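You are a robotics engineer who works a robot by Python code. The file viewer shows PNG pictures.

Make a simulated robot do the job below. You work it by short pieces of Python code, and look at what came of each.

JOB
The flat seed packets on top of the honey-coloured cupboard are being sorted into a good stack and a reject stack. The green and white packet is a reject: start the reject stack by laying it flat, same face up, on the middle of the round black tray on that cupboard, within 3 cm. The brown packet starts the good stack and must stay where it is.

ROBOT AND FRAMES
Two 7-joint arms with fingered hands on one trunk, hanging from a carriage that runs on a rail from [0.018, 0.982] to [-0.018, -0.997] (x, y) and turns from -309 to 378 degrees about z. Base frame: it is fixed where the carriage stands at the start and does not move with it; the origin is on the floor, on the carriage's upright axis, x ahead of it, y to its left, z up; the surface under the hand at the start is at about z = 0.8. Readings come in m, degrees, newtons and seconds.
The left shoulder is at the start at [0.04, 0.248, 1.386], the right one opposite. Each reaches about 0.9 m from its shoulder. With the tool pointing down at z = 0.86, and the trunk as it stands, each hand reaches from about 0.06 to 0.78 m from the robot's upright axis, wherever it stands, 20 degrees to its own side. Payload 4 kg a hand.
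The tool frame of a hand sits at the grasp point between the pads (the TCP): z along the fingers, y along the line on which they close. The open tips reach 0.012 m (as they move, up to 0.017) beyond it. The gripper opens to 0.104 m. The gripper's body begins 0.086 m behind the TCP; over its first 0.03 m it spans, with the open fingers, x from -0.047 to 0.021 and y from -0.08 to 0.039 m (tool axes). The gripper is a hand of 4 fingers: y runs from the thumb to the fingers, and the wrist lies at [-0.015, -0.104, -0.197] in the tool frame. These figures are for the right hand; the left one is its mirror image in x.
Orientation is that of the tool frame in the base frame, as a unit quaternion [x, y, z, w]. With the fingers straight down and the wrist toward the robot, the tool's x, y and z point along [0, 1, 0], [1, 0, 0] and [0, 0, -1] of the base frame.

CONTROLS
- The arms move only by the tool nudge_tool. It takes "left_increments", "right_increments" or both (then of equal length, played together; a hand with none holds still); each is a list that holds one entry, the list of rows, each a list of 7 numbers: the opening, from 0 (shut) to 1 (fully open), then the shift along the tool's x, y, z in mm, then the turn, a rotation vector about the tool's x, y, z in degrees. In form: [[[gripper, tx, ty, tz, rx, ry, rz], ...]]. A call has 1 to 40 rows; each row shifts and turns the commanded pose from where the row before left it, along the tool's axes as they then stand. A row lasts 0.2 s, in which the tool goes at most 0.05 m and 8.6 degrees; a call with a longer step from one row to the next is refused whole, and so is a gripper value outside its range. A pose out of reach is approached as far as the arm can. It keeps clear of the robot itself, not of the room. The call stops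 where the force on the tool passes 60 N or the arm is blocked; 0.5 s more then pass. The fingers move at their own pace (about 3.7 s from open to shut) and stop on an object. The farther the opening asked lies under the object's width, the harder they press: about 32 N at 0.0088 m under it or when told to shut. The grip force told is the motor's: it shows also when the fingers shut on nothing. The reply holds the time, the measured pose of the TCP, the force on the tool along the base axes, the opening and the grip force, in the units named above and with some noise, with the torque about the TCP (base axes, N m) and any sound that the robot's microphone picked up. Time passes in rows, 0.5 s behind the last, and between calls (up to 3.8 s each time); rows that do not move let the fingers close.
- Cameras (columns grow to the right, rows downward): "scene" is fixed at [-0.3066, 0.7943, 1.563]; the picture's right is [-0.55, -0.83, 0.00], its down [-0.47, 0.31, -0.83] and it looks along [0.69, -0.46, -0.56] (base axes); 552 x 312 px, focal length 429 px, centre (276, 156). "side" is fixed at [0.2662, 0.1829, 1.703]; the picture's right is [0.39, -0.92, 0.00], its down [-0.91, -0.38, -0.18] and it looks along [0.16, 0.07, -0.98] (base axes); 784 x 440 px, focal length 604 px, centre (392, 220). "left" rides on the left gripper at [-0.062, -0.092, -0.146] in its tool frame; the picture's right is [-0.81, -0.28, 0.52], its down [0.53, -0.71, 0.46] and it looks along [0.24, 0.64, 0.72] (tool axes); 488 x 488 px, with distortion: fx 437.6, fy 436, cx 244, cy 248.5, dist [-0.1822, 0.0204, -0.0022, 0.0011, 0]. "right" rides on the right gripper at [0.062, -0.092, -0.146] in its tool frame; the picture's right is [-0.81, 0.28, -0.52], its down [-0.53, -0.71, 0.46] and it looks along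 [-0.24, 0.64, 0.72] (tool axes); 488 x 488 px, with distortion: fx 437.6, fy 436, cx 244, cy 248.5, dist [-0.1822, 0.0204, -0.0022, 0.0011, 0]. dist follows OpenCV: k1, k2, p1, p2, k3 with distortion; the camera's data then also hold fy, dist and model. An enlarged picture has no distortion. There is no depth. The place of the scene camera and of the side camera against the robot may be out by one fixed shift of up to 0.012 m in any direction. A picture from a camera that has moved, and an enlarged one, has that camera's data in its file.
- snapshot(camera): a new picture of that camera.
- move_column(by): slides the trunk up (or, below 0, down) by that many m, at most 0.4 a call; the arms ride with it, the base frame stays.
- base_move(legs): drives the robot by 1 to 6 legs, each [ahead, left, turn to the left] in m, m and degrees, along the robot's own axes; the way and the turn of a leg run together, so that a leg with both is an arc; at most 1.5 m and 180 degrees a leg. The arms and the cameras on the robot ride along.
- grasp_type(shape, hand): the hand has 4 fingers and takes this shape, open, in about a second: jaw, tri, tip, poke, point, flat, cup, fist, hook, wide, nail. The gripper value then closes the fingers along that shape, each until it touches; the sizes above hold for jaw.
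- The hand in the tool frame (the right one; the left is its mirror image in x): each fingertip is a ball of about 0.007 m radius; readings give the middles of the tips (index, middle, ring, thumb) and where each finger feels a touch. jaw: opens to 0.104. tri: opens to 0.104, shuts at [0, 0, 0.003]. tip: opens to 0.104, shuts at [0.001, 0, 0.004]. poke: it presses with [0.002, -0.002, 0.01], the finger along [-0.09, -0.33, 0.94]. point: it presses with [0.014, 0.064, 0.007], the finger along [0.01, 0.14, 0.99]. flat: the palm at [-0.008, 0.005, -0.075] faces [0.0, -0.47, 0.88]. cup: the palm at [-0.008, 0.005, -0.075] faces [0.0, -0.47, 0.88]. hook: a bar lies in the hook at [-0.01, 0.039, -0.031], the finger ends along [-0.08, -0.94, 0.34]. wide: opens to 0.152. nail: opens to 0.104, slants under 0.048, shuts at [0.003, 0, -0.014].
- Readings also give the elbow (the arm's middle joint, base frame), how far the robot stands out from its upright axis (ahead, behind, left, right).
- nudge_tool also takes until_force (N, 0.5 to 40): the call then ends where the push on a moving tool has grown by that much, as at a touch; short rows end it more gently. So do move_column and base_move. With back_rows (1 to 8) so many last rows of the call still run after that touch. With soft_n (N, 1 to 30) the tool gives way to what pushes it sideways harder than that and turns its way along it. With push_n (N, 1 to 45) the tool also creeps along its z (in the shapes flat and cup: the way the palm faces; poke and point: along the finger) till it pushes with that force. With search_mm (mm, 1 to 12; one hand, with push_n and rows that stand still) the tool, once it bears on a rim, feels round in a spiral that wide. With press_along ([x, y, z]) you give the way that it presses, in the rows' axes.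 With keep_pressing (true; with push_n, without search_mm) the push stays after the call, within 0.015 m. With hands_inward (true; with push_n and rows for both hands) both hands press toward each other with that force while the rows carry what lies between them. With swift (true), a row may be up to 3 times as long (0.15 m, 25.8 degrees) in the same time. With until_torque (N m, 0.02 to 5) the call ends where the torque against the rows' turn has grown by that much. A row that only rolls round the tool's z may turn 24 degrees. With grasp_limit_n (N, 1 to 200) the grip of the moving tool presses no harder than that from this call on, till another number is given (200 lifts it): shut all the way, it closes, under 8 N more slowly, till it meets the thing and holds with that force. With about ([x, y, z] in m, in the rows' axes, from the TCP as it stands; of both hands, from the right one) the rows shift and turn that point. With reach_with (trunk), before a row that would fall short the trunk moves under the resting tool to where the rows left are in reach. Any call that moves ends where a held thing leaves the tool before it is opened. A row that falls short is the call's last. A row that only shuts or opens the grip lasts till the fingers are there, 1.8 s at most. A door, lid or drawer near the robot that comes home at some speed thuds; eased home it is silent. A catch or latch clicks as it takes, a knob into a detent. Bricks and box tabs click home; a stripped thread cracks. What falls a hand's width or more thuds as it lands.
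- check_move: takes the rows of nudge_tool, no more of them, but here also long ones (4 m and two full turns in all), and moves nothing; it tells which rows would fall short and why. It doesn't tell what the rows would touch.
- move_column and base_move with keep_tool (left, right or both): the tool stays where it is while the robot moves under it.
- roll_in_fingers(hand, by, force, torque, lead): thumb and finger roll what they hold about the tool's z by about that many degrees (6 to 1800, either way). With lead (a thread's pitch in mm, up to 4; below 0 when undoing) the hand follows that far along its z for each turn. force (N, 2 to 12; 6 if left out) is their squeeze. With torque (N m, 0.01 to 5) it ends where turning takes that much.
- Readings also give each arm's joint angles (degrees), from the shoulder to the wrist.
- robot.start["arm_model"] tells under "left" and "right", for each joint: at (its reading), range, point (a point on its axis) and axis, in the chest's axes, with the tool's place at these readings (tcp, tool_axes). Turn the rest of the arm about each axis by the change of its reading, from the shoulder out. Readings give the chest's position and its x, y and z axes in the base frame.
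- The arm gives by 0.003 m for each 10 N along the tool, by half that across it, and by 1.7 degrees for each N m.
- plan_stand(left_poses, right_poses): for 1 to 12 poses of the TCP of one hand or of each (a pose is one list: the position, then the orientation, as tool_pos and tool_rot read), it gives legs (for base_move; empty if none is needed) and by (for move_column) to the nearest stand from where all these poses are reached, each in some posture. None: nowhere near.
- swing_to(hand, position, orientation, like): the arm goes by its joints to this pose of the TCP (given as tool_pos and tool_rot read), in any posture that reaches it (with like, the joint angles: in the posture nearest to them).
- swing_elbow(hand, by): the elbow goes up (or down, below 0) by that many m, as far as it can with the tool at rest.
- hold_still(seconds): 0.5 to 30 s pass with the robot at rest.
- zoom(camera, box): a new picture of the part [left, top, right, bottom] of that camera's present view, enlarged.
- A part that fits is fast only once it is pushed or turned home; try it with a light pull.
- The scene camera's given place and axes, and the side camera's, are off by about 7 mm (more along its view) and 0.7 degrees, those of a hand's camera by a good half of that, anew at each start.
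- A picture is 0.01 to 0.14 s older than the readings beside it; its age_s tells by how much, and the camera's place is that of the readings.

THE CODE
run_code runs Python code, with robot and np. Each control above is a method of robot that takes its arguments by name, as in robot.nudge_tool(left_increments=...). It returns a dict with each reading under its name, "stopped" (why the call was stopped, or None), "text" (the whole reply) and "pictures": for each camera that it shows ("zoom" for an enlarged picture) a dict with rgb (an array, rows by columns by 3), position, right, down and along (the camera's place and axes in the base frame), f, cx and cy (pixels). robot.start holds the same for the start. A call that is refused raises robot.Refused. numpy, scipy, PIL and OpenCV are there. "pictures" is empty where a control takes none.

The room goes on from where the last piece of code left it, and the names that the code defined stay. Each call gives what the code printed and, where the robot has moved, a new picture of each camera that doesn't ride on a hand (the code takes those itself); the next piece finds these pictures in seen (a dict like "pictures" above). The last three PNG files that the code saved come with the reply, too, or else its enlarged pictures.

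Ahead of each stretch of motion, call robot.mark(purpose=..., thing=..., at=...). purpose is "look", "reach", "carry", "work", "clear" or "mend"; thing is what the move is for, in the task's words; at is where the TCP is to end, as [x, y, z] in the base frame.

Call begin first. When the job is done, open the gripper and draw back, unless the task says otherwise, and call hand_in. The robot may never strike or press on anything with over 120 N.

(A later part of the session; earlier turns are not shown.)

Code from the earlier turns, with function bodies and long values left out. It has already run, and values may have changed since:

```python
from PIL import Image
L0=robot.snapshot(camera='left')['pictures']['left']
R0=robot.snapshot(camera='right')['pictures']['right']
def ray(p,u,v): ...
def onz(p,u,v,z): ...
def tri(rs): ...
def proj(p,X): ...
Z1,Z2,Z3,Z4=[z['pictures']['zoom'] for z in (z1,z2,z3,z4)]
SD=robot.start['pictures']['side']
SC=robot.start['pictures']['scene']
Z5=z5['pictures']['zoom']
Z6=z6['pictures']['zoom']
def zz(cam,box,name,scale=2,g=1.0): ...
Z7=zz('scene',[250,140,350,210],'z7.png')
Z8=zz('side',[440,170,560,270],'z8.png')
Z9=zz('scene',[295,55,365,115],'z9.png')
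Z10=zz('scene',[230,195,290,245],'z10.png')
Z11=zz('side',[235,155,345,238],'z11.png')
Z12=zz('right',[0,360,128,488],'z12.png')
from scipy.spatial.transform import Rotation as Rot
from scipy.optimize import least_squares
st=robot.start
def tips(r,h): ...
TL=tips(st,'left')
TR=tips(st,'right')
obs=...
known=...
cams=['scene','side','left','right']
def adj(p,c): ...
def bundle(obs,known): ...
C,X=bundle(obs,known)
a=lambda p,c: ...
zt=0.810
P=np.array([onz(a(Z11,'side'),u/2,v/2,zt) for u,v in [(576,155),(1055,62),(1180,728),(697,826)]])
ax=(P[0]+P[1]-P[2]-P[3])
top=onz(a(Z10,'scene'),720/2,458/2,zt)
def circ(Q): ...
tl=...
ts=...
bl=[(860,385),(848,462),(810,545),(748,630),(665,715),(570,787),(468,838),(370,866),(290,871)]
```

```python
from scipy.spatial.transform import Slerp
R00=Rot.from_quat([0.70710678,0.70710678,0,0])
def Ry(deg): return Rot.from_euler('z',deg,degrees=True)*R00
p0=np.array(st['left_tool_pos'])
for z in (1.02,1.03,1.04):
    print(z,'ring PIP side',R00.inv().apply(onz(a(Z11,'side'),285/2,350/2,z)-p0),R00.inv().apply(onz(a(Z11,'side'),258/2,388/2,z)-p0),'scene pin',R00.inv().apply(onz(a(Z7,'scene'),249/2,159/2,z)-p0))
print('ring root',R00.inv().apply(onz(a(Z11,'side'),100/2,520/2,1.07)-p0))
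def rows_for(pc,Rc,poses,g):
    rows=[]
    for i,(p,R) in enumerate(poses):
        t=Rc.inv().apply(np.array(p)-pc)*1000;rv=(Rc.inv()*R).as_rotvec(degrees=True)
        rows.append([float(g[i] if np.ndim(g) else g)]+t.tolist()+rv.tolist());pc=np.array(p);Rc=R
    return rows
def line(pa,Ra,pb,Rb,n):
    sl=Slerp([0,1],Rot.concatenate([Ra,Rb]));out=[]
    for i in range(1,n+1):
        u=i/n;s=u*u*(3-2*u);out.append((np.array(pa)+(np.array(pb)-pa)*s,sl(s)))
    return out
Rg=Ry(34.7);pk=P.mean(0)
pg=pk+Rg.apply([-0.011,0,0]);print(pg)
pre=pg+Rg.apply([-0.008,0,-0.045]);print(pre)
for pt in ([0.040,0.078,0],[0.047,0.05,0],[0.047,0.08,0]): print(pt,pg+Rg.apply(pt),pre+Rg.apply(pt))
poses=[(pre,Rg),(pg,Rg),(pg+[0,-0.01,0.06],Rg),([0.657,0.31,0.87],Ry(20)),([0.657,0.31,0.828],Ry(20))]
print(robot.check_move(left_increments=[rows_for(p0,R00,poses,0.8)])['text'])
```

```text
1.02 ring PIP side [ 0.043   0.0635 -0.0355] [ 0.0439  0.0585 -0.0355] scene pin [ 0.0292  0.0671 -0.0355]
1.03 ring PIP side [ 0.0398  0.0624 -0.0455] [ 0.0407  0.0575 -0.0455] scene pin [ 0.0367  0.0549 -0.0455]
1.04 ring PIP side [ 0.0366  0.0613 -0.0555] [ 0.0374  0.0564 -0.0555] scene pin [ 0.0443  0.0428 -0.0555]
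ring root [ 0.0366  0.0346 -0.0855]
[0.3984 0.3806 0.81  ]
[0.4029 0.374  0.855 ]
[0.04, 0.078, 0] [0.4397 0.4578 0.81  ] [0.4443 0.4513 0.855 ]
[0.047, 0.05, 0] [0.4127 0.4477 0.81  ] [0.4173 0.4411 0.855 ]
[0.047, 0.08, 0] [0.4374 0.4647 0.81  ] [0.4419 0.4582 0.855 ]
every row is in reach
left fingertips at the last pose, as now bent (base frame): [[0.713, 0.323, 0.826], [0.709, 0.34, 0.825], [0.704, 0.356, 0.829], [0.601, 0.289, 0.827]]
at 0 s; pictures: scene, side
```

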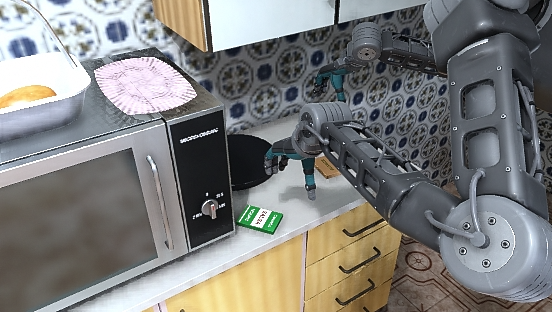

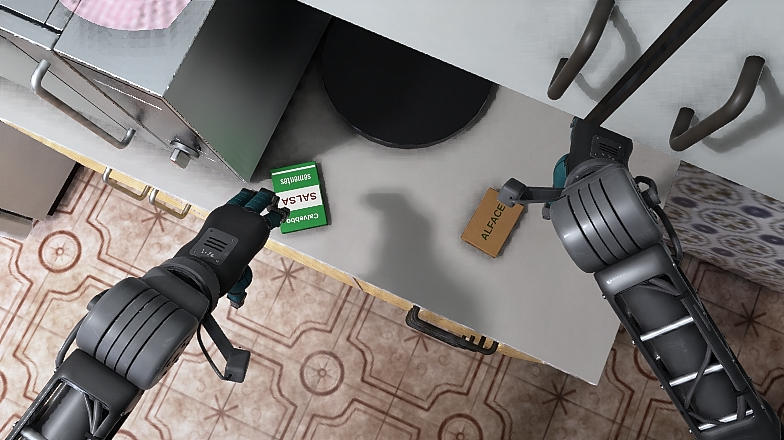

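```python
def show(r):
    for k,v in r.items():
        if k.startswith('left') or k in('stopped','time','chest position') or 'sound' in k: print(k,v)
robot.mark(purpose='reach',thing='green and white packet',at=[0.398,0.381,0.810])
r=robot.grasp_type(shape='wide',hand='left');show(r)
pc=np.array(r['left_tool_pos']);Rc=Rot.from_quat(r['left_tool_rot'])
r=robot.nudge_tool(left_increments=[rows_for(pc,Rc,line(pc,Rc,pre,Rg,10),0.78)]);show(r)
pc,Rc=pre.copy(),Rg;r1=r
L1=robot.snapshot(camera='left')['pictures']['left']
Image.fromarray(L1['rgb']).resize((976,976),Image.LANCZOS).save('L1.png')
S1=zz('scene',[205,150,315,240],'s1.png')
D1=zz('side',[220,120,380,260],'d1.png')
```

```text
stopped None
time 0.9
left_tool_pos [0.2836, 0.3627, 0.9845]
left_tool_rot [0.707, 0.707, 0.0, 0.0]
left_ft_force [-1.1, -0.2, -0.1]
left_ft_torque [0.02, -0.03, 0.0]
left_finger_gap 0.15
left_grip_force 0.2
left_shape wide
left_fingertips [[-0.006, 0.0815, -0.0134], [0.0111, 0.0798, -0.0112], [0.0276, 0.0804, -0.0129], [0.0, -0.0832, -0.0135]]
left_joint angles [-55.7, 30.6, 24.1, 142.2, 28.8, -53.4, 13.4]
left_elbow [-0.1712, 0.4279, 1.2095]
chest position [-0.0003, -0.0, 1.3858]
stopped None
time 3.3
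left_tool_pos [0.4022, 0.3724, 0.8561]
left_tool_rot [0.464, 0.886, -0.002, 0.0]
left_ft_force [0.2, 0.2, 0.4]
left_ft_torque [-0.02, 0.0, 0.0]
left_finger_gap 0.12
left_grip_force 0.1
left_shape wide
left_fingertips [[-0.0059, 0.0664, -0.0022], [0.0109, 0.0675, 0.0003], [0.0283, 0.0672, -0.0039], [-0.0002, -0.0676, -0.0026]]
left_joint angles [-20.6, 13.5, 4.0, 110.8, -9.4, -61.4, 41.8]
left_elbow [-0.0407, 0.3259, 1.083]
left joints allow a turn about the tool's z of [240.0, -70.0]
chest position [-0.0003, -0.0002, 1.3857]
at 3 s; pictures: scene, side, L1.png, s1.png, d1.png
```

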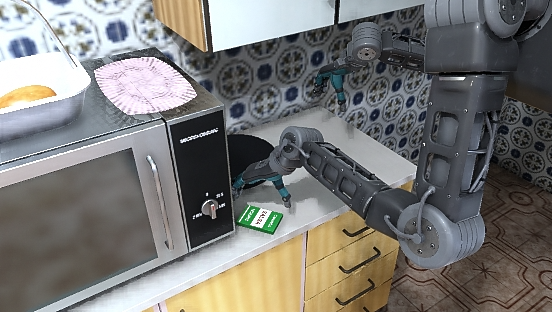

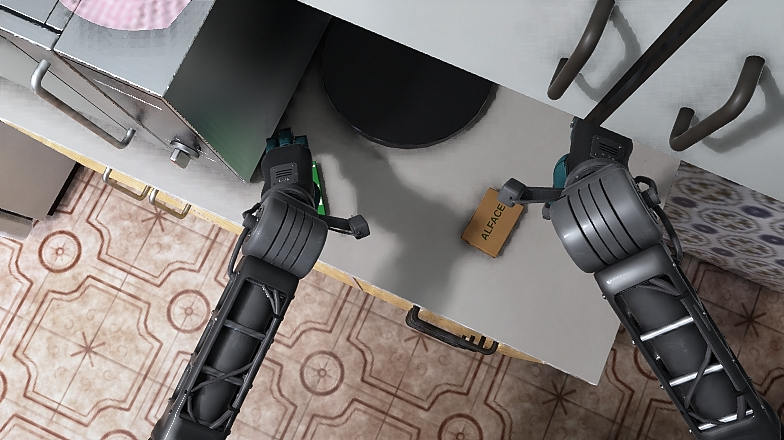

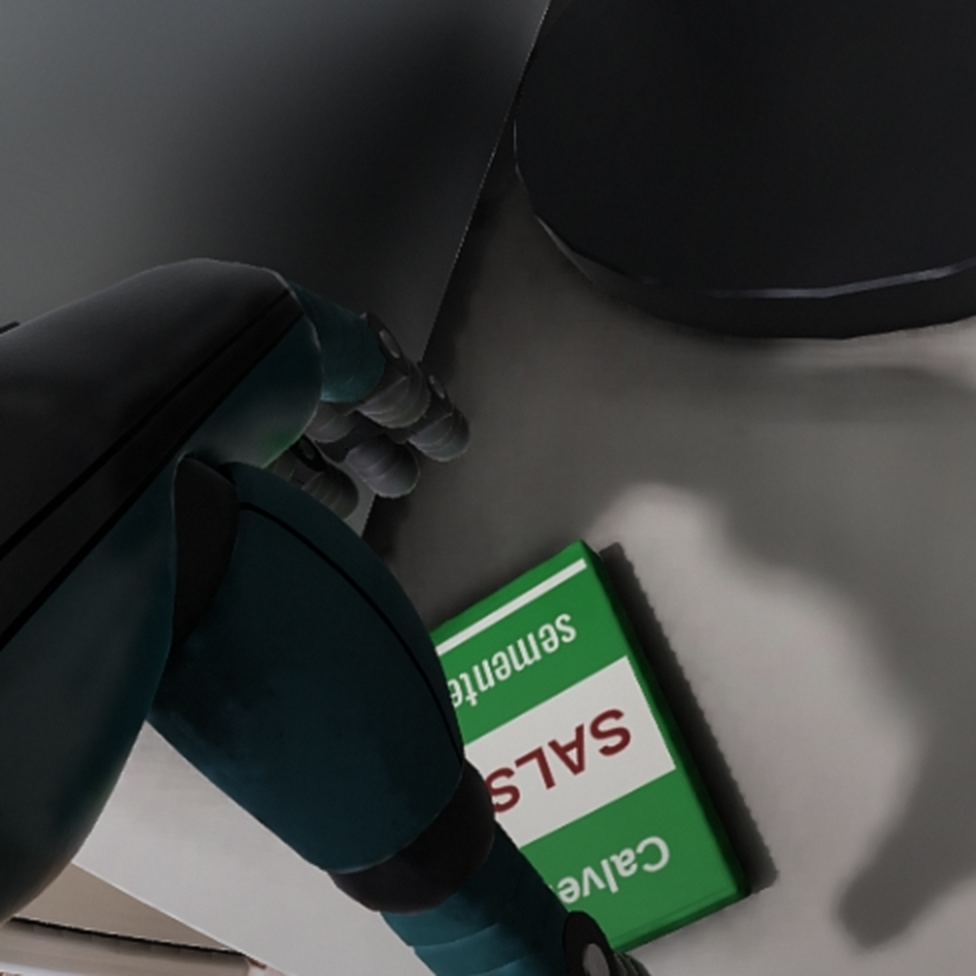

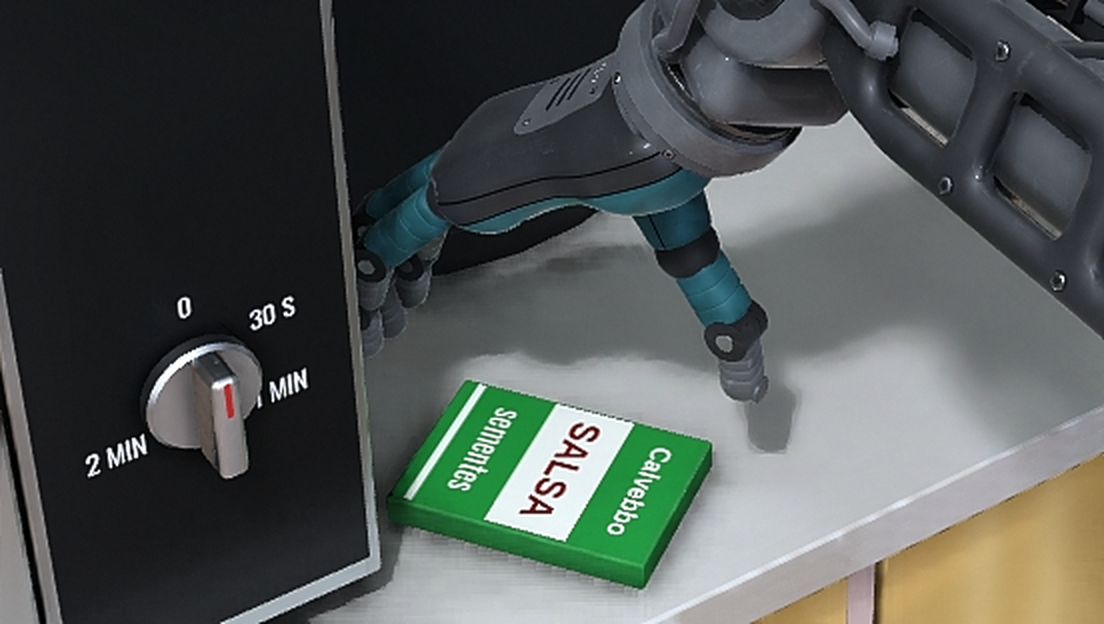

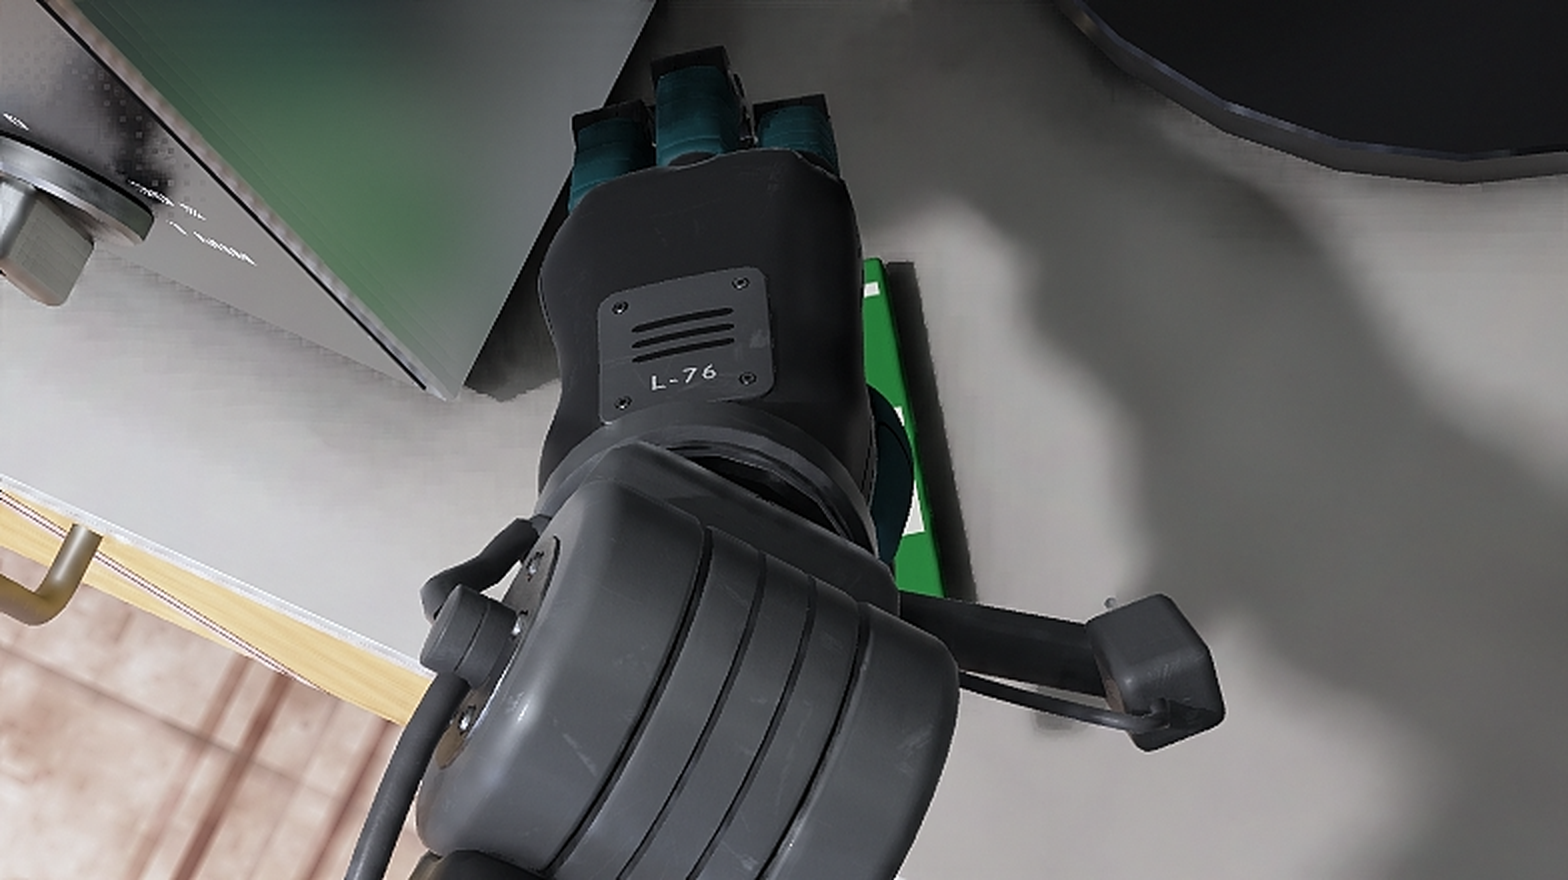

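```python
obs['W1'].append(('left',L1,626,656));obs['W2'].append(('left',L1,676,769));obs['T1'].append(('left',L1,582,558))
T1=tips(r1,'left')
print([ (2*proj(a(L1,'left'),t)).round() for t in T1],[ (2*proj(a(S1,'scene'),t)).round() for t in T1])
known2=known+[('scene',S1,743,381,T1[3]),('left',L1,443,435,T1[0]),('left',L1,393,470,T1[1]),('left',L0,461,462,TL[0]),('left',L0,407,499,TL[1]),('right',R0,523,465,TR[0]),('right',R0,576,500,TR[1])]
C,X=bundle(obs,known2)
zt=X['W1'][2]
P=np.array([onz(a(Z11,'side'),u/2,v/2,zt) for u,v in [(576,155),(1055,62),(1180,728),(697,826)]]);print(P,P.mean(0))
P2=np.array([onz(a(Z5,'left'),u/2,v/2,zt) for u,v in [(87,493),(307,123),(832,339),(592,795)]]);print(P2,P2.mean(0))
print('mw',[onz(a(L1,'left'),u/2,v/2,0.814) for u,v in [(362,535),(425,358),(500,135)]])
print('ring knuckle',onz(a(D1,'side'),571/2,116/2,0.905))
```

```text
[array([449., 426.]), array([401., 464.]), array([339., 494.]), array([621., 994.])] [array([414., 284.]), array([392., 316.]), array([371., 336.]), array([748., 377.])]
cost 10.151122813882147
scene [-0.0044  0.0031  0.0066] [-0.373  -0.1492  0.4333]
side [ 0.0017 -0.0046 -0.001 ] [-0.4122 -0.0715 -0.067 ]
left [-0.0016 -0.0006  0.0029] [-0.1845 -0.4669 -0.2737]
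right [-0.0005 -0.0005  0.0018] [ 0.1363  0.0305 -0.0565]
W1 [0.4196 0.3683 0.8112] [0.0009 0.0008 0.0014]
W2 [0.3939 0.3504 0.8113] [0.0008 0.0007 0.0014]
W3 [0.382  0.4226 0.8113] [0.001  0.0009 0.0015]
W4 [0.3561 0.4046 0.8113] [0.001  0.0009 0.0015]
T1 [0.4458 0.3865 0.8112] [0.0009 0.0008 0.0014]
T2 [0.4056 0.4391 0.8113] [0.001  0.0009 0.0015]
E1 [0.4995 0.1055 0.8129] [0.0013 0.0011 0.0017]
E2 [0.4982 0.0953 0.8129] [0.0014 0.0011 0.0018]
A1 [0.439  0.1031 0.8128] [0.0012 0.0012 0.0017]
B1 [0.5171 0.128  0.8127] [0.0014 0.0011 0.0018]
B2 [0.5095 0.0695 0.8128] [0.0014 0.0012 0.0018]
B3 [0.4282 0.1407 0.8127] [0.0011 0.001  0.0017]
M1 [0.3768 0.4713 0.8241] [0.0011 0.001  0.0017]
[[0.4124 0.4455 0.8112]
 [0.4519 0.3879 0.8112]
 [0.3702 0.3316 0.8112]
 [0.3307 0.3886 0.8112]] [0.3913 0.3884 0.8112]
[[0.4119 0.4453 0.8112]
 [0.4514 0.3884 0.8112]
 [0.3701 0.3318 0.8112]
 [0.3294 0.3884 0.8112]] [0.3907 0.3885 0.8112]
mw [array([0.4515, 0.4672, 0.814 ]), array([0.5202, 0.4648, 0.814 ]), array([0.6329, 0.465 , 0.814 ])]
ring knuckle [0.4352 0.4421 0.905 ]
at 3 s; pictures: none, as the robot has not moved
```

```python
pk=np.array([0.391,0.3884,0.811])
Rg2=Rg*Rot.from_euler('x',-0.9,degrees=True)
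pg=pk+Rg.apply([-0.009,0,0])
robot.mark(purpose='reach',thing='green and white packet',at=[float(pg[0]),float(pg[1]),0.810])
pa=np.r_[pg[:2],0.817]
poses=[]
sl=Slerp([0,1],Rot.concatenate([Rc,Rg2]))
for i in range(1,9):
    u=i/8;s=min(1,u*1.3);s=s*(2-s)
    poses.append((np.r_[pc[:2]+(pa[:2]-pc[:2])*s,pc[2]+(pa[2]-pc[2])*u],sl(s)))
for z in (0.8145,0.813,0.812,0.811,0.810,0.809,0.808,0.807,0.806,0.805): poses.append((np.r_[pg[:2],z],Rg2))
r=robot.nudge_tool(left_increments=[rows_for(pc,Rc,poses,0.74)],until_force=2.5);print(r['text']);r2=r
print(tips(r,'left'))
L2=robot.snapshot(camera='left')['pictures']['left']
Image.fromarray((255*(L2['rgb']/255.)**0.7).astype(np.uint8)).resize((976,976),Image.LANCZOS).save('L2.png')
S2=zz('scene',[220,180,305,245],'s2.png')
```

```text
time: 7.6
left_tool_pos: [0.3963, 0.3805, 0.8089]
left_tool_rot: [0.464, 0.886, 0.006, 0.004]
left_ft_force: [0.5, -0.5, 1.5]
left_ft_torque: [0.04, -0.03, -0.01]
left_finger_gap: 0.1116
left_grip_force: 0.0
left_shape: wide
left_fingertips: [[-0.0059, 0.063, -0.0002], [0.0114, 0.0633, 0.0015], [0.0287, 0.0638, -0.0015], [0.0001, -0.0637, 0.0001]]
left_touch: [-, [0.0091, 0.0658, 0.0079], -, -]
left_joint angles: [-21.1, 12.2, 3.9, 103.1, -12.5, -52.4, 43.9]
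left_elbow: [-0.0486, 0.3181, 1.0796]
right_tool_pos: [0.5268, 0.0639, 0.9873]
right_tool_rot: [0.707, 0.707, 0.0, 0.0]
right_ft_force: [0.4, 0.3, 0.4]
right_ft_torque: [0.01, 0.0, 0.0]
right_finger_gap: 0.1037
right_grip_force: 0.0
right_shape: jaw
right_fingertips: [[0.0067, 0.0579, 0.0028], [-0.0106, 0.0583, 0.0041], [-0.0276, 0.0588, -0.0001], [0.0, -0.0584, 0.0022]]
right_joint angles: [32.2, 2.8, -55.5, 89.6, -2.4, -84.5, 55.7]
right_elbow: [0.2273, -0.2387, 1.1204]
left joints allow a turn about the tool's z of: [60.0, -50.0]
trunk travel left (down, up): [-0.508, 0.255]
robot x, y, heading: [-0.0015, 0.0036, -0.1]
stands out: [0.602, 0.101, 0.452, 0.32]
chest position: [-0.0003, -0.0, 1.3857]
chest axes: [[1.0, 0.0, 0.0], [0.0, 1.0, 0.0], [0.0, 0.0, 1.0]]
stopped in row 18 (left hand): the force on the tool changed by as much as was asked; the commanded pose now lies on the row's line, as far along as the tool got
[[0.4514 0.4115 0.81  ]
 [0.4419 0.4259 0.8083]
 [0.4324 0.4404 0.8113]
 [0.3439 0.3443 0.8079]]
at 8 s; pictures: scene, side, L2.png, s2.png
```

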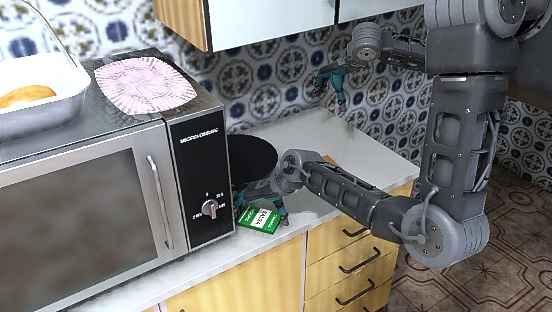

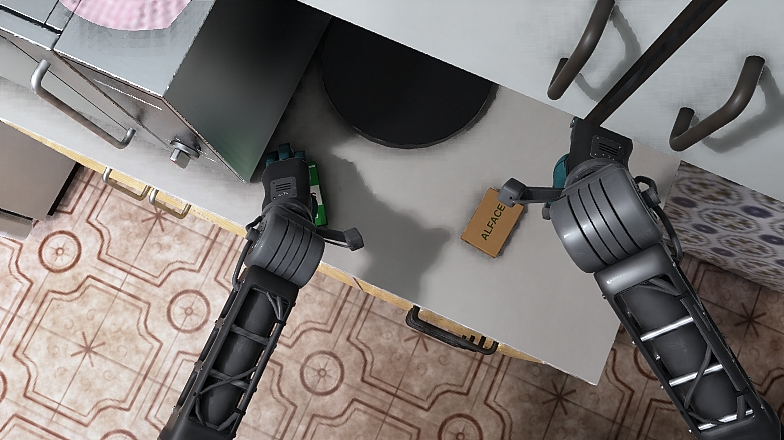

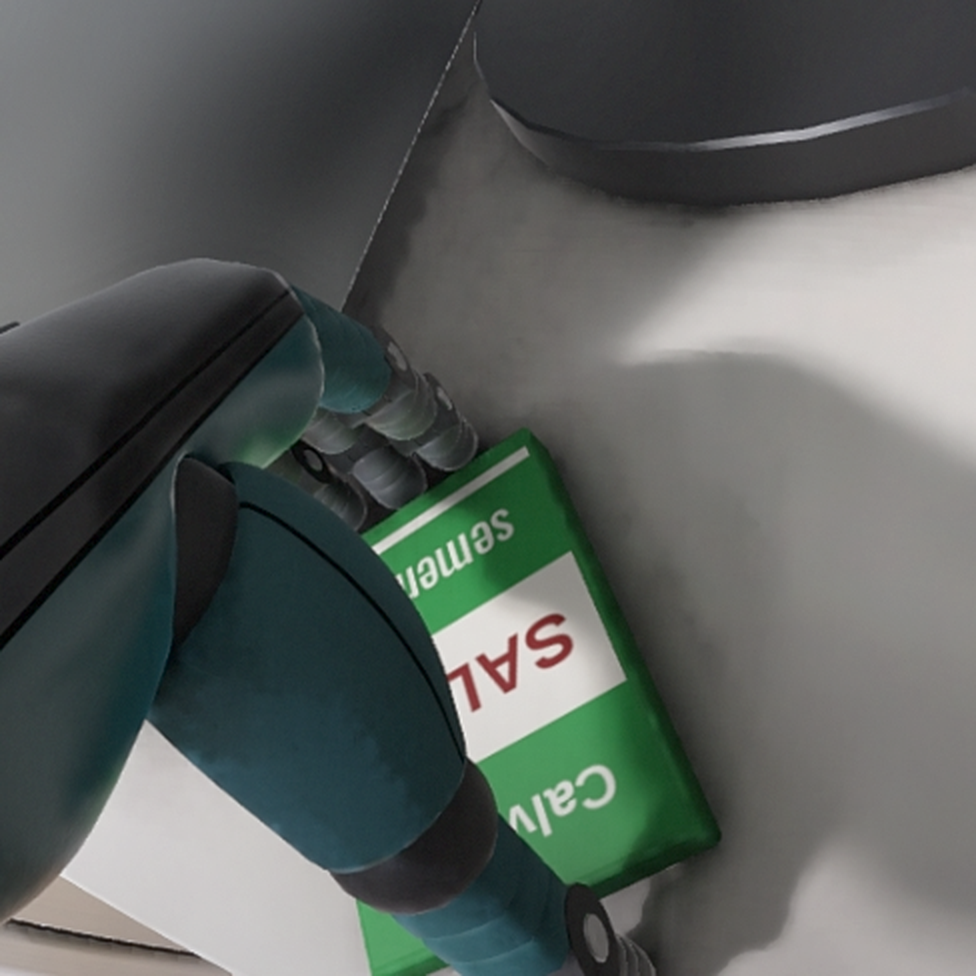

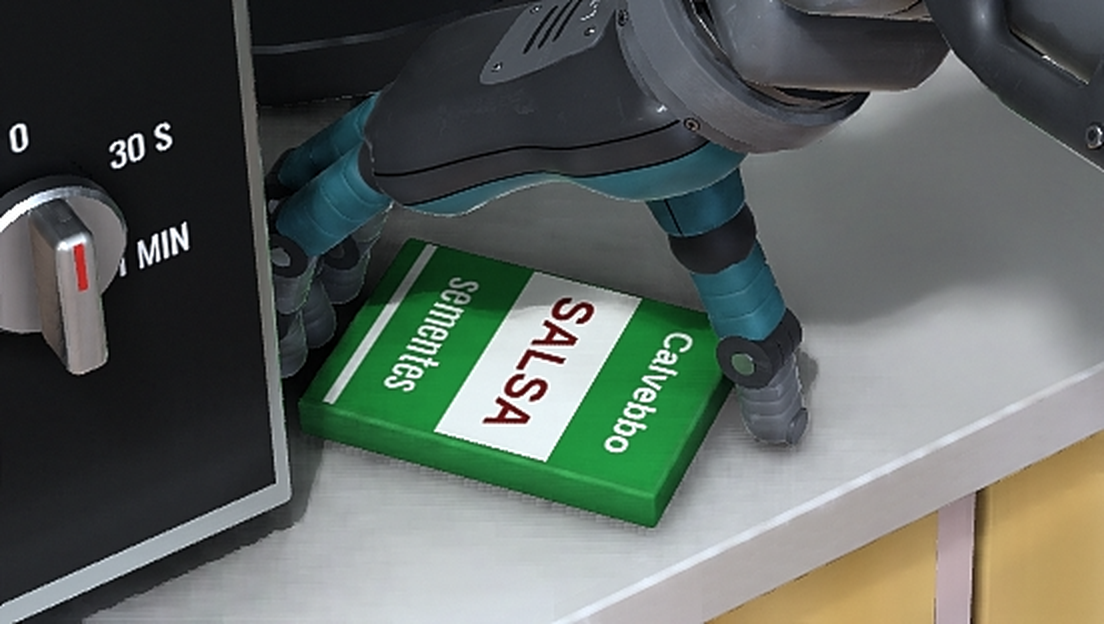

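```python
robot.mark(purpose='reach',thing='green and white packet',at=[0.3963,0.3805,0.8114])
rows=[[0,0,0,-1.3,0,0,0],[0,0,0,-1.2,0,0,0],[0,0,0,0,0,0,0],[0,0,0,0,0,0,0]]
r=robot.nudge_tool(left_increments=[rows],grasp_limit_n=8);show(r);r3=r
print(tips(r,'left'))
L3=robot.snapshot(camera='left')['pictures']['left']
Image.fromarray((255*(L3['rgb']/255.)**0.7).astype(np.uint8)).resize((976,976),Image.LANCZOS).save('L3.png')
S3=zz('scene',[220,180,305,245],'s3.png')
```

```text
stopped None
time 8.8
left_tool_pos [0.396, 0.3813, 0.8108]
left_tool_rot [0.465, 0.885, 0.007, 0.004]
left_ft_force [-0.1, -0.2, 1.2]
left_mean force [0.78, 0.41, 1.18]
left_ft_torque [0.07, -0.04, -0.04]
left_finger_gap 0.0924
left_grip_force 6.4
left_shape wide
left_fingertips [[-0.006, 0.0573, 0.0036], [0.0115, 0.0521, 0.0043], [0.0279, 0.054, 0.0001], [-0.0008, -0.0608, 0.0008]]
left_touch [None, [0.0107, 0.0489, 0.0075], None, [-0.0012, -0.0535, -0.0025]]
left_joint angles [-21.4, 12.2, 4.0, 103.6, -12.4, -52.6, 43.8]
left_elbow [-0.0458, 0.3205, 1.0788]
left joints allow a turn about the tool's z of [60.0, -50.0]
chest position [-0.0002, 0.0001, 1.3857]
[[0.4466 0.4089 0.8081]
 [0.4324 0.4204 0.8073]
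 [0.4246 0.4349 0.8116]
 [0.3464 0.3462 0.809 ]]
at 9 s; pictures: scene, side, L3.png, s3.png
```

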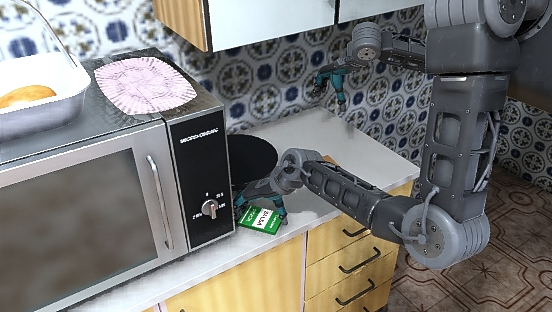

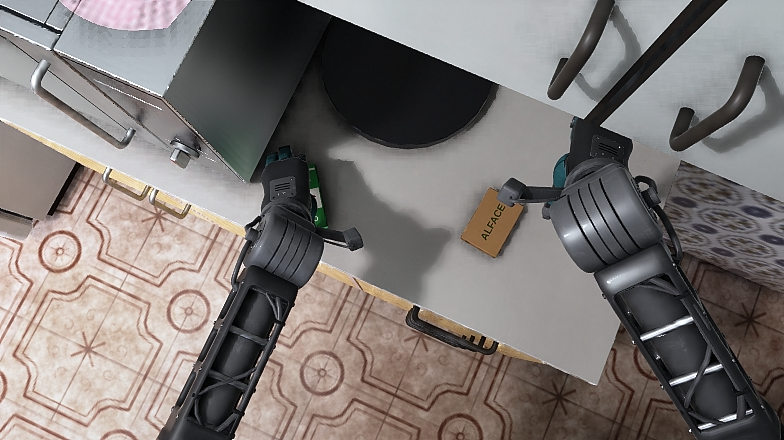

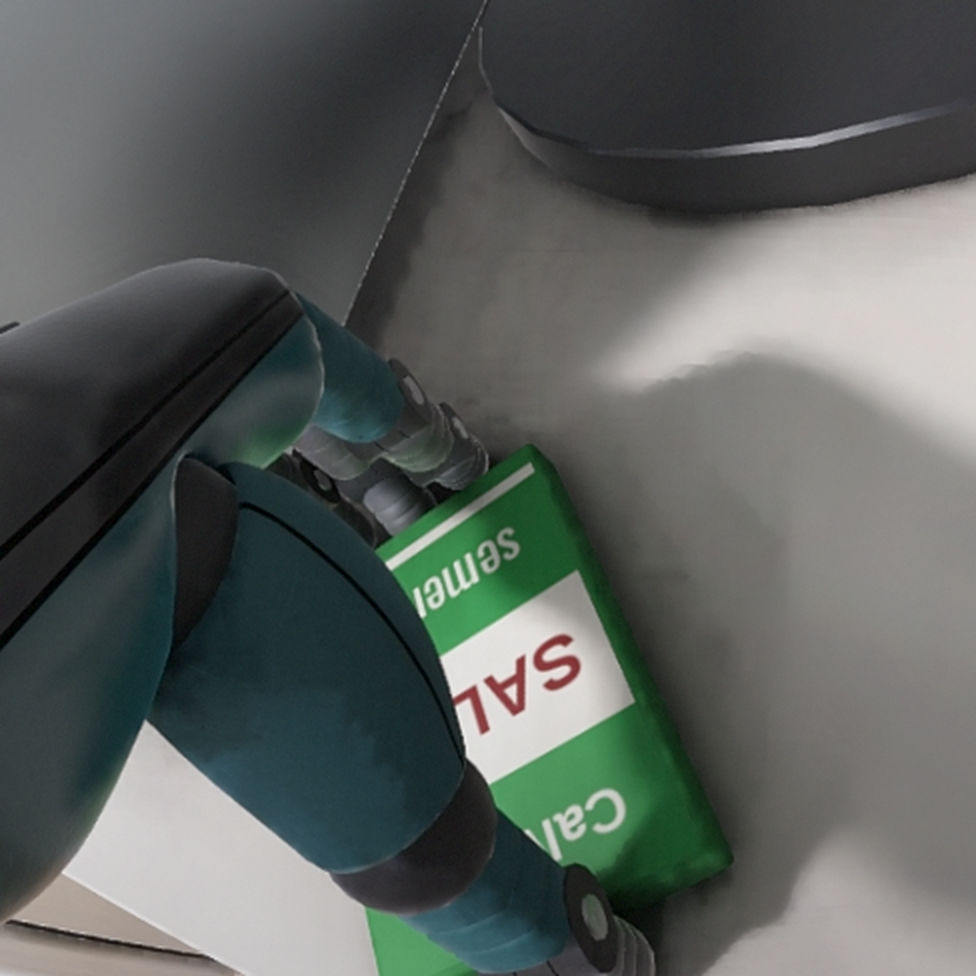

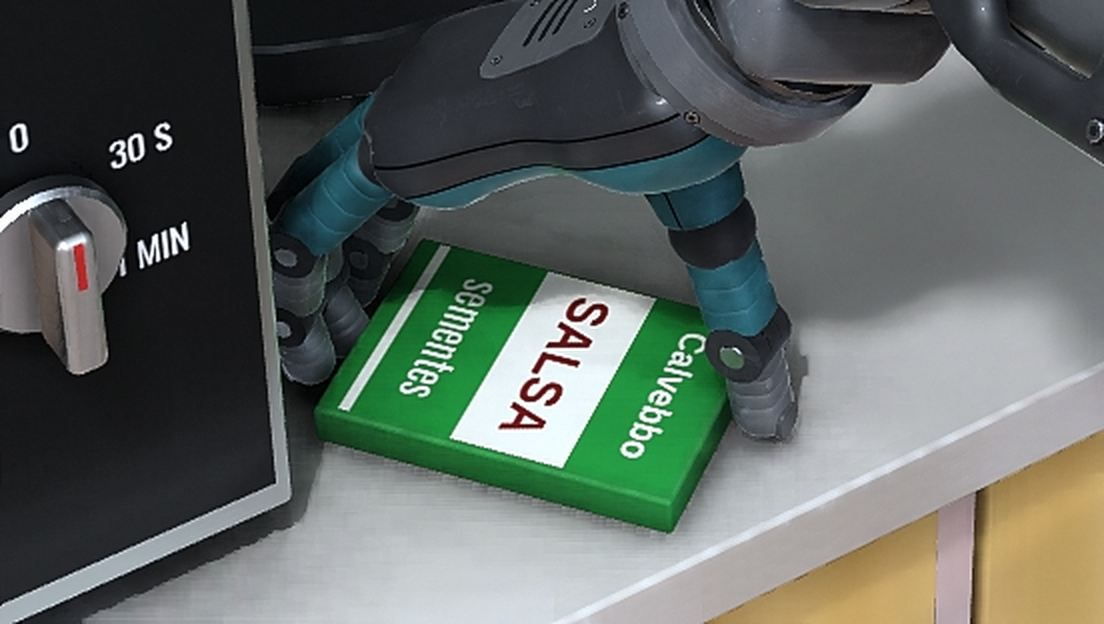

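```python
r=robot.snapshot(camera='left');print(r['text'])
L4=r['pictures']['left']
Q=zz('left',[150,170,310,330],'q.png',g=0.6)
```

```text
taken
at 9 s; pictures: q.png
```

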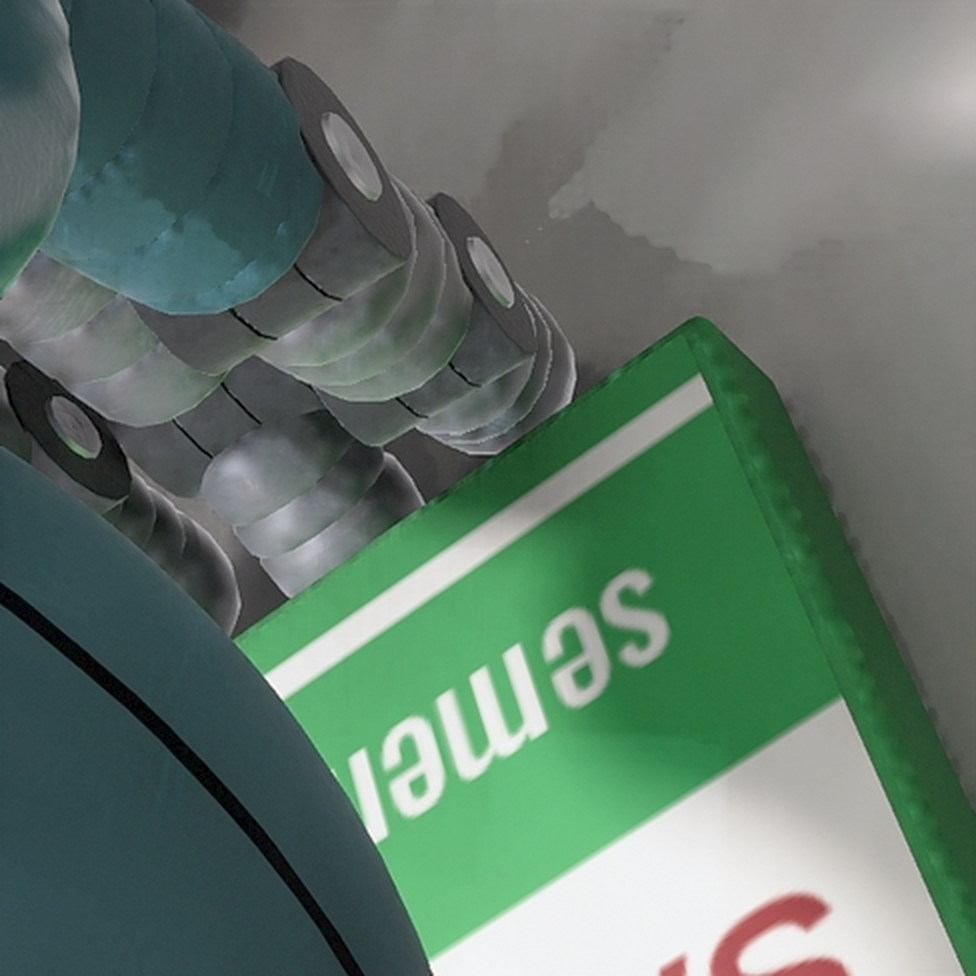

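```python
robot.mark(purpose='carry',thing='green and white packet',at=[0.661,0.314,0.830])
pc=np.array([0.396,0.381,0.8108]);Rc=Rg2
poses=[(pc+d,Rc) for d in np.array([[0,0,0.002],[0,0,0.006],[0.0005,-0.001,0.012],[0.002,-0.003,0.019],[0.004,-0.006,0.025]])]
r=robot.nudge_tool(left_increments=[rows_for(pc,Rc,poses,0)]);show(r);r4=r
pc=poses[-1][0]
L4=robot.snapshot(camera='left')['pictures']['left']
Image.fromarray((255*(L4['rgb']/255.)**0.7).astype(np.uint8)).resize((976,976),Image.LANCZOS).save('L4.png')
S4=zz('scene',[220,175,305,240],'s4.png')
```

```text
stopped None
time 10.2
left_tool_pos [0.3998, 0.3744, 0.8353]
left_tool_rot [0.465, 0.885, 0.006, 0.004]
left_ft_force [0.3, -0.2, 0.9]
left_ft_torque [0.0, -0.01, 0.03]
left_finger_gap 0.0939
left_grip_force 7.9
left_shape wide
left_fingertips [[-0.0065, 0.0553, 0.0039], [0.0106, 0.0543, 0.0042], [0.0273, 0.0543, 0.0], [-0.0003, -0.0566, 0.0019]]
left_touch [[-0.006, 0.0494, -0.0009], [0.0111, 0.0489, 0.0042], [0.028, 0.0496, 0.0002], [-0.0012, -0.0501, -0.002]]
left_joint angles [-21.4, 12.2, 4.1, 108.0, -11.6, -56.9, 42.6]
left_elbow [-0.0458, 0.3205, 1.0788]
left joints allow a turn about the tool's z of [240.0, -60.0]
chest position [-0.0003, -0.0, 1.3857]
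at 10 s; pictures: scene, side, L4.png, s4.png
```

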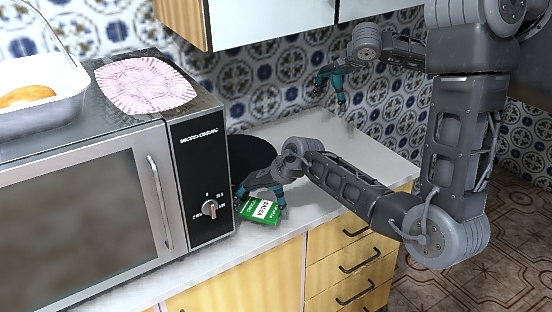

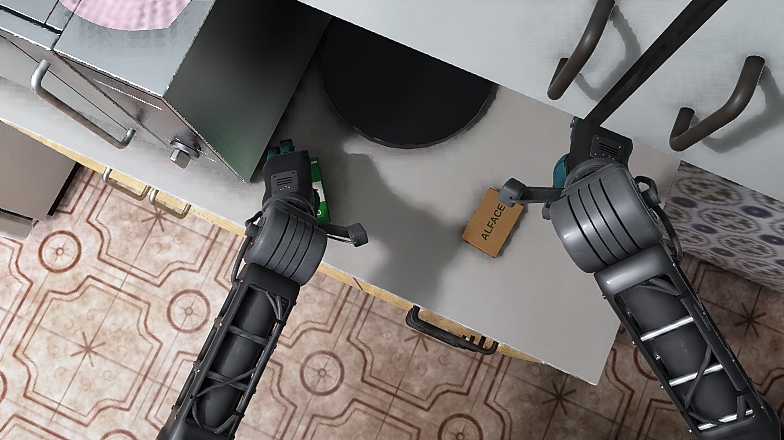

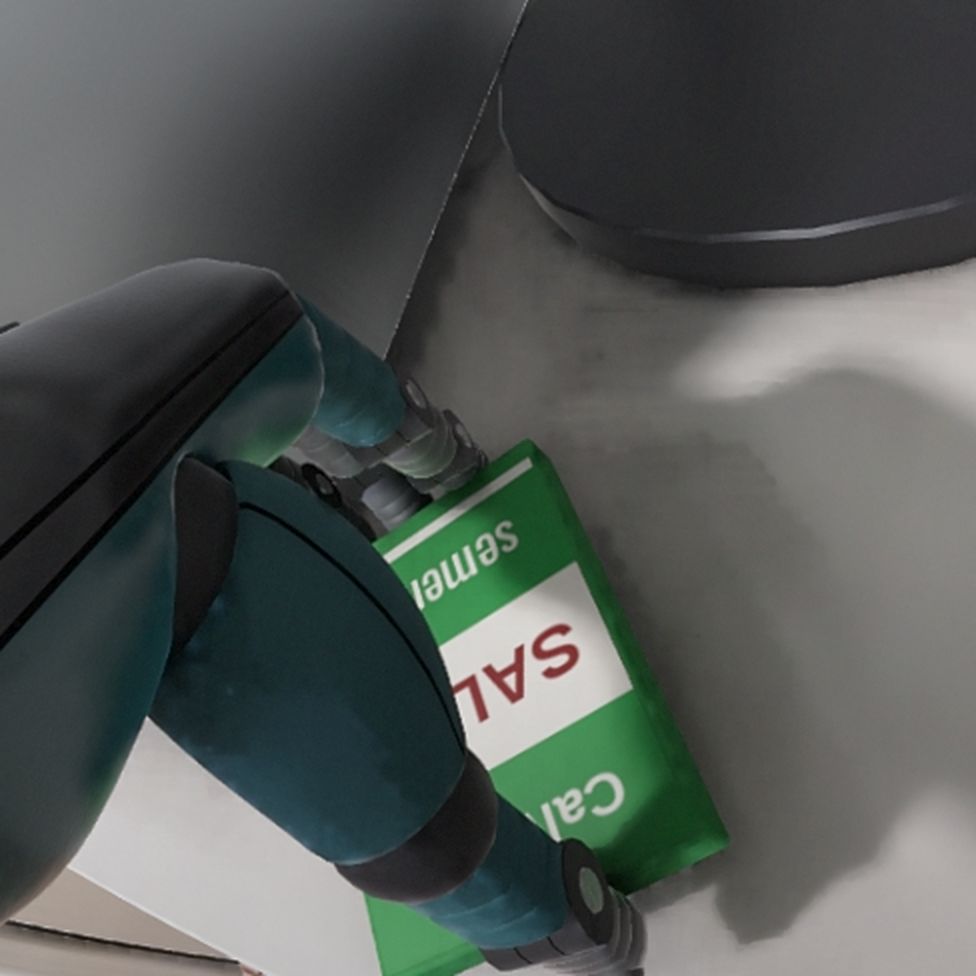

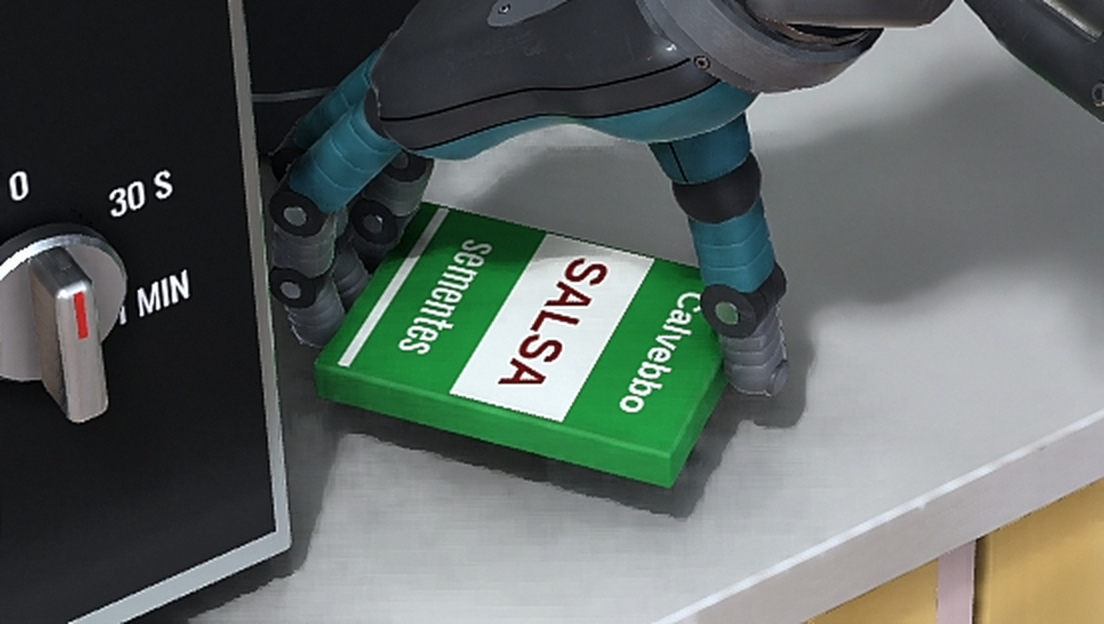

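```python
for z in (0.815,0.818,0.821):
    print(z,circ(np.array([onz(a(Z6,'left'),u/2,v/2,z) for u,v in tl])),circ(np.array([onz(a(Z3,'side'),u,v,z) for u,v in ts])))
print('bottom',circ(np.array([onz(a(Z6,'left'),u/2,v/2,0.8005) for u,v in bl])))
tc=circ(np.array([onz(a(Z3,'side'),u,v,0.818) for u,v in ts]))[0]
pt=np.r_[tc,0.845]-Rg.apply([0.009,0,0]);print(pt)
B=[pc,pc+[0.02,-0.025,0.04],pt+[-0.04,0.0,0.03],pt]
poses=[]
for i in range(1,16):
    u=i/15;s=u*u*(3-2*u)
    poses.append(((1-s)**3*B[0]+3*s*(1-s)**2*B[1]+3*s*s*(1-s)*B[2]+s**3*B[3],Rc))
rows=rows_for(pc,Rc,poses,0)
t=robot.check_move(left_increments=[rows])['text'];print(t)
if t.startswith('every row'):
    robot.mark(purpose='carry',thing='green and white packet',at=[float(pt[0]),float(pt[1]),0.829])
    r=robot.nudge_tool(left_increments=[rows]);show(r);r5=r;pc=pt.copy()
    L5=robot.snapshot(camera='left')['pictures']['left']
    Image.fromarray((255*(L5['rgb']/255.)**0.7).astype(np.uint8)).resize((976,976),Image.LANCZOS).save('L5.png')
    S5=zz('scene',[205,115,315,200],'s5.png')
```

```text
0.815 (array([0.6594, 0.3191]), np.float64(0.1367), np.float64(0.0005)) (array([0.6557, 0.3196]), np.float64(0.1369), np.float64(0.0012))
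0.818 (array([0.655 , 0.3189]), np.float64(0.1354), np.float64(0.0005)) (array([0.6544, 0.3192]), np.float64(0.1365), np.float64(0.0012))
0.821 (array([0.6506, 0.3188]), np.float64(0.1341), np.float64(0.0005)) (array([0.6531, 0.3187]), np.float64(0.136), np.float64(0.0012))
bottom (array([0.6546, 0.3194]), np.float64(0.1373), np.float64(0.0004))
[0.6595 0.3118 0.845 ]
every row is in reach
left fingertips at the last pose, as now bent (base frame): [[0.709, 0.338, 0.842], [0.698, 0.351, 0.842], [0.688, 0.365, 0.846], [0.615, 0.278, 0.842]]
stopped None
time 13.7
left_tool_pos [0.6586, 0.311, 0.8458]
left_tool_rot [0.465, 0.885, 0.006, 0.004]
left_ft_force [-0.3, -0.8, -0.3]
left_ft_torque [0.02, -0.02, 0.03]
left_finger_gap 0.0917
left_grip_force 8.0
left_shape wide
left_fingertips [[-0.0051, 0.0555, 0.0029], [0.0106, 0.0543, 0.0042], [0.027, 0.054, -0.0002], [-0.0003, -0.0566, 0.0019]]
left_touch [[-0.0057, 0.0491, -0.0029], [0.0112, 0.049, 0.0041], [0.0264, 0.0474, -0.0001], [-0.0005, -0.0495, -0.0022]]
left_joint angles [29.3, 12.0, -19.3, 55.9, -10.7, -56.2, 54.9]
left_elbow [0.2199, 0.3072, 1.1201]
left joints allow a turn about the tool's z of [80.0, -40.0]
chest position [-0.0003, -0.0, 1.3853]
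at 14 s; pictures: scene, side, L5.png, s5.png
```

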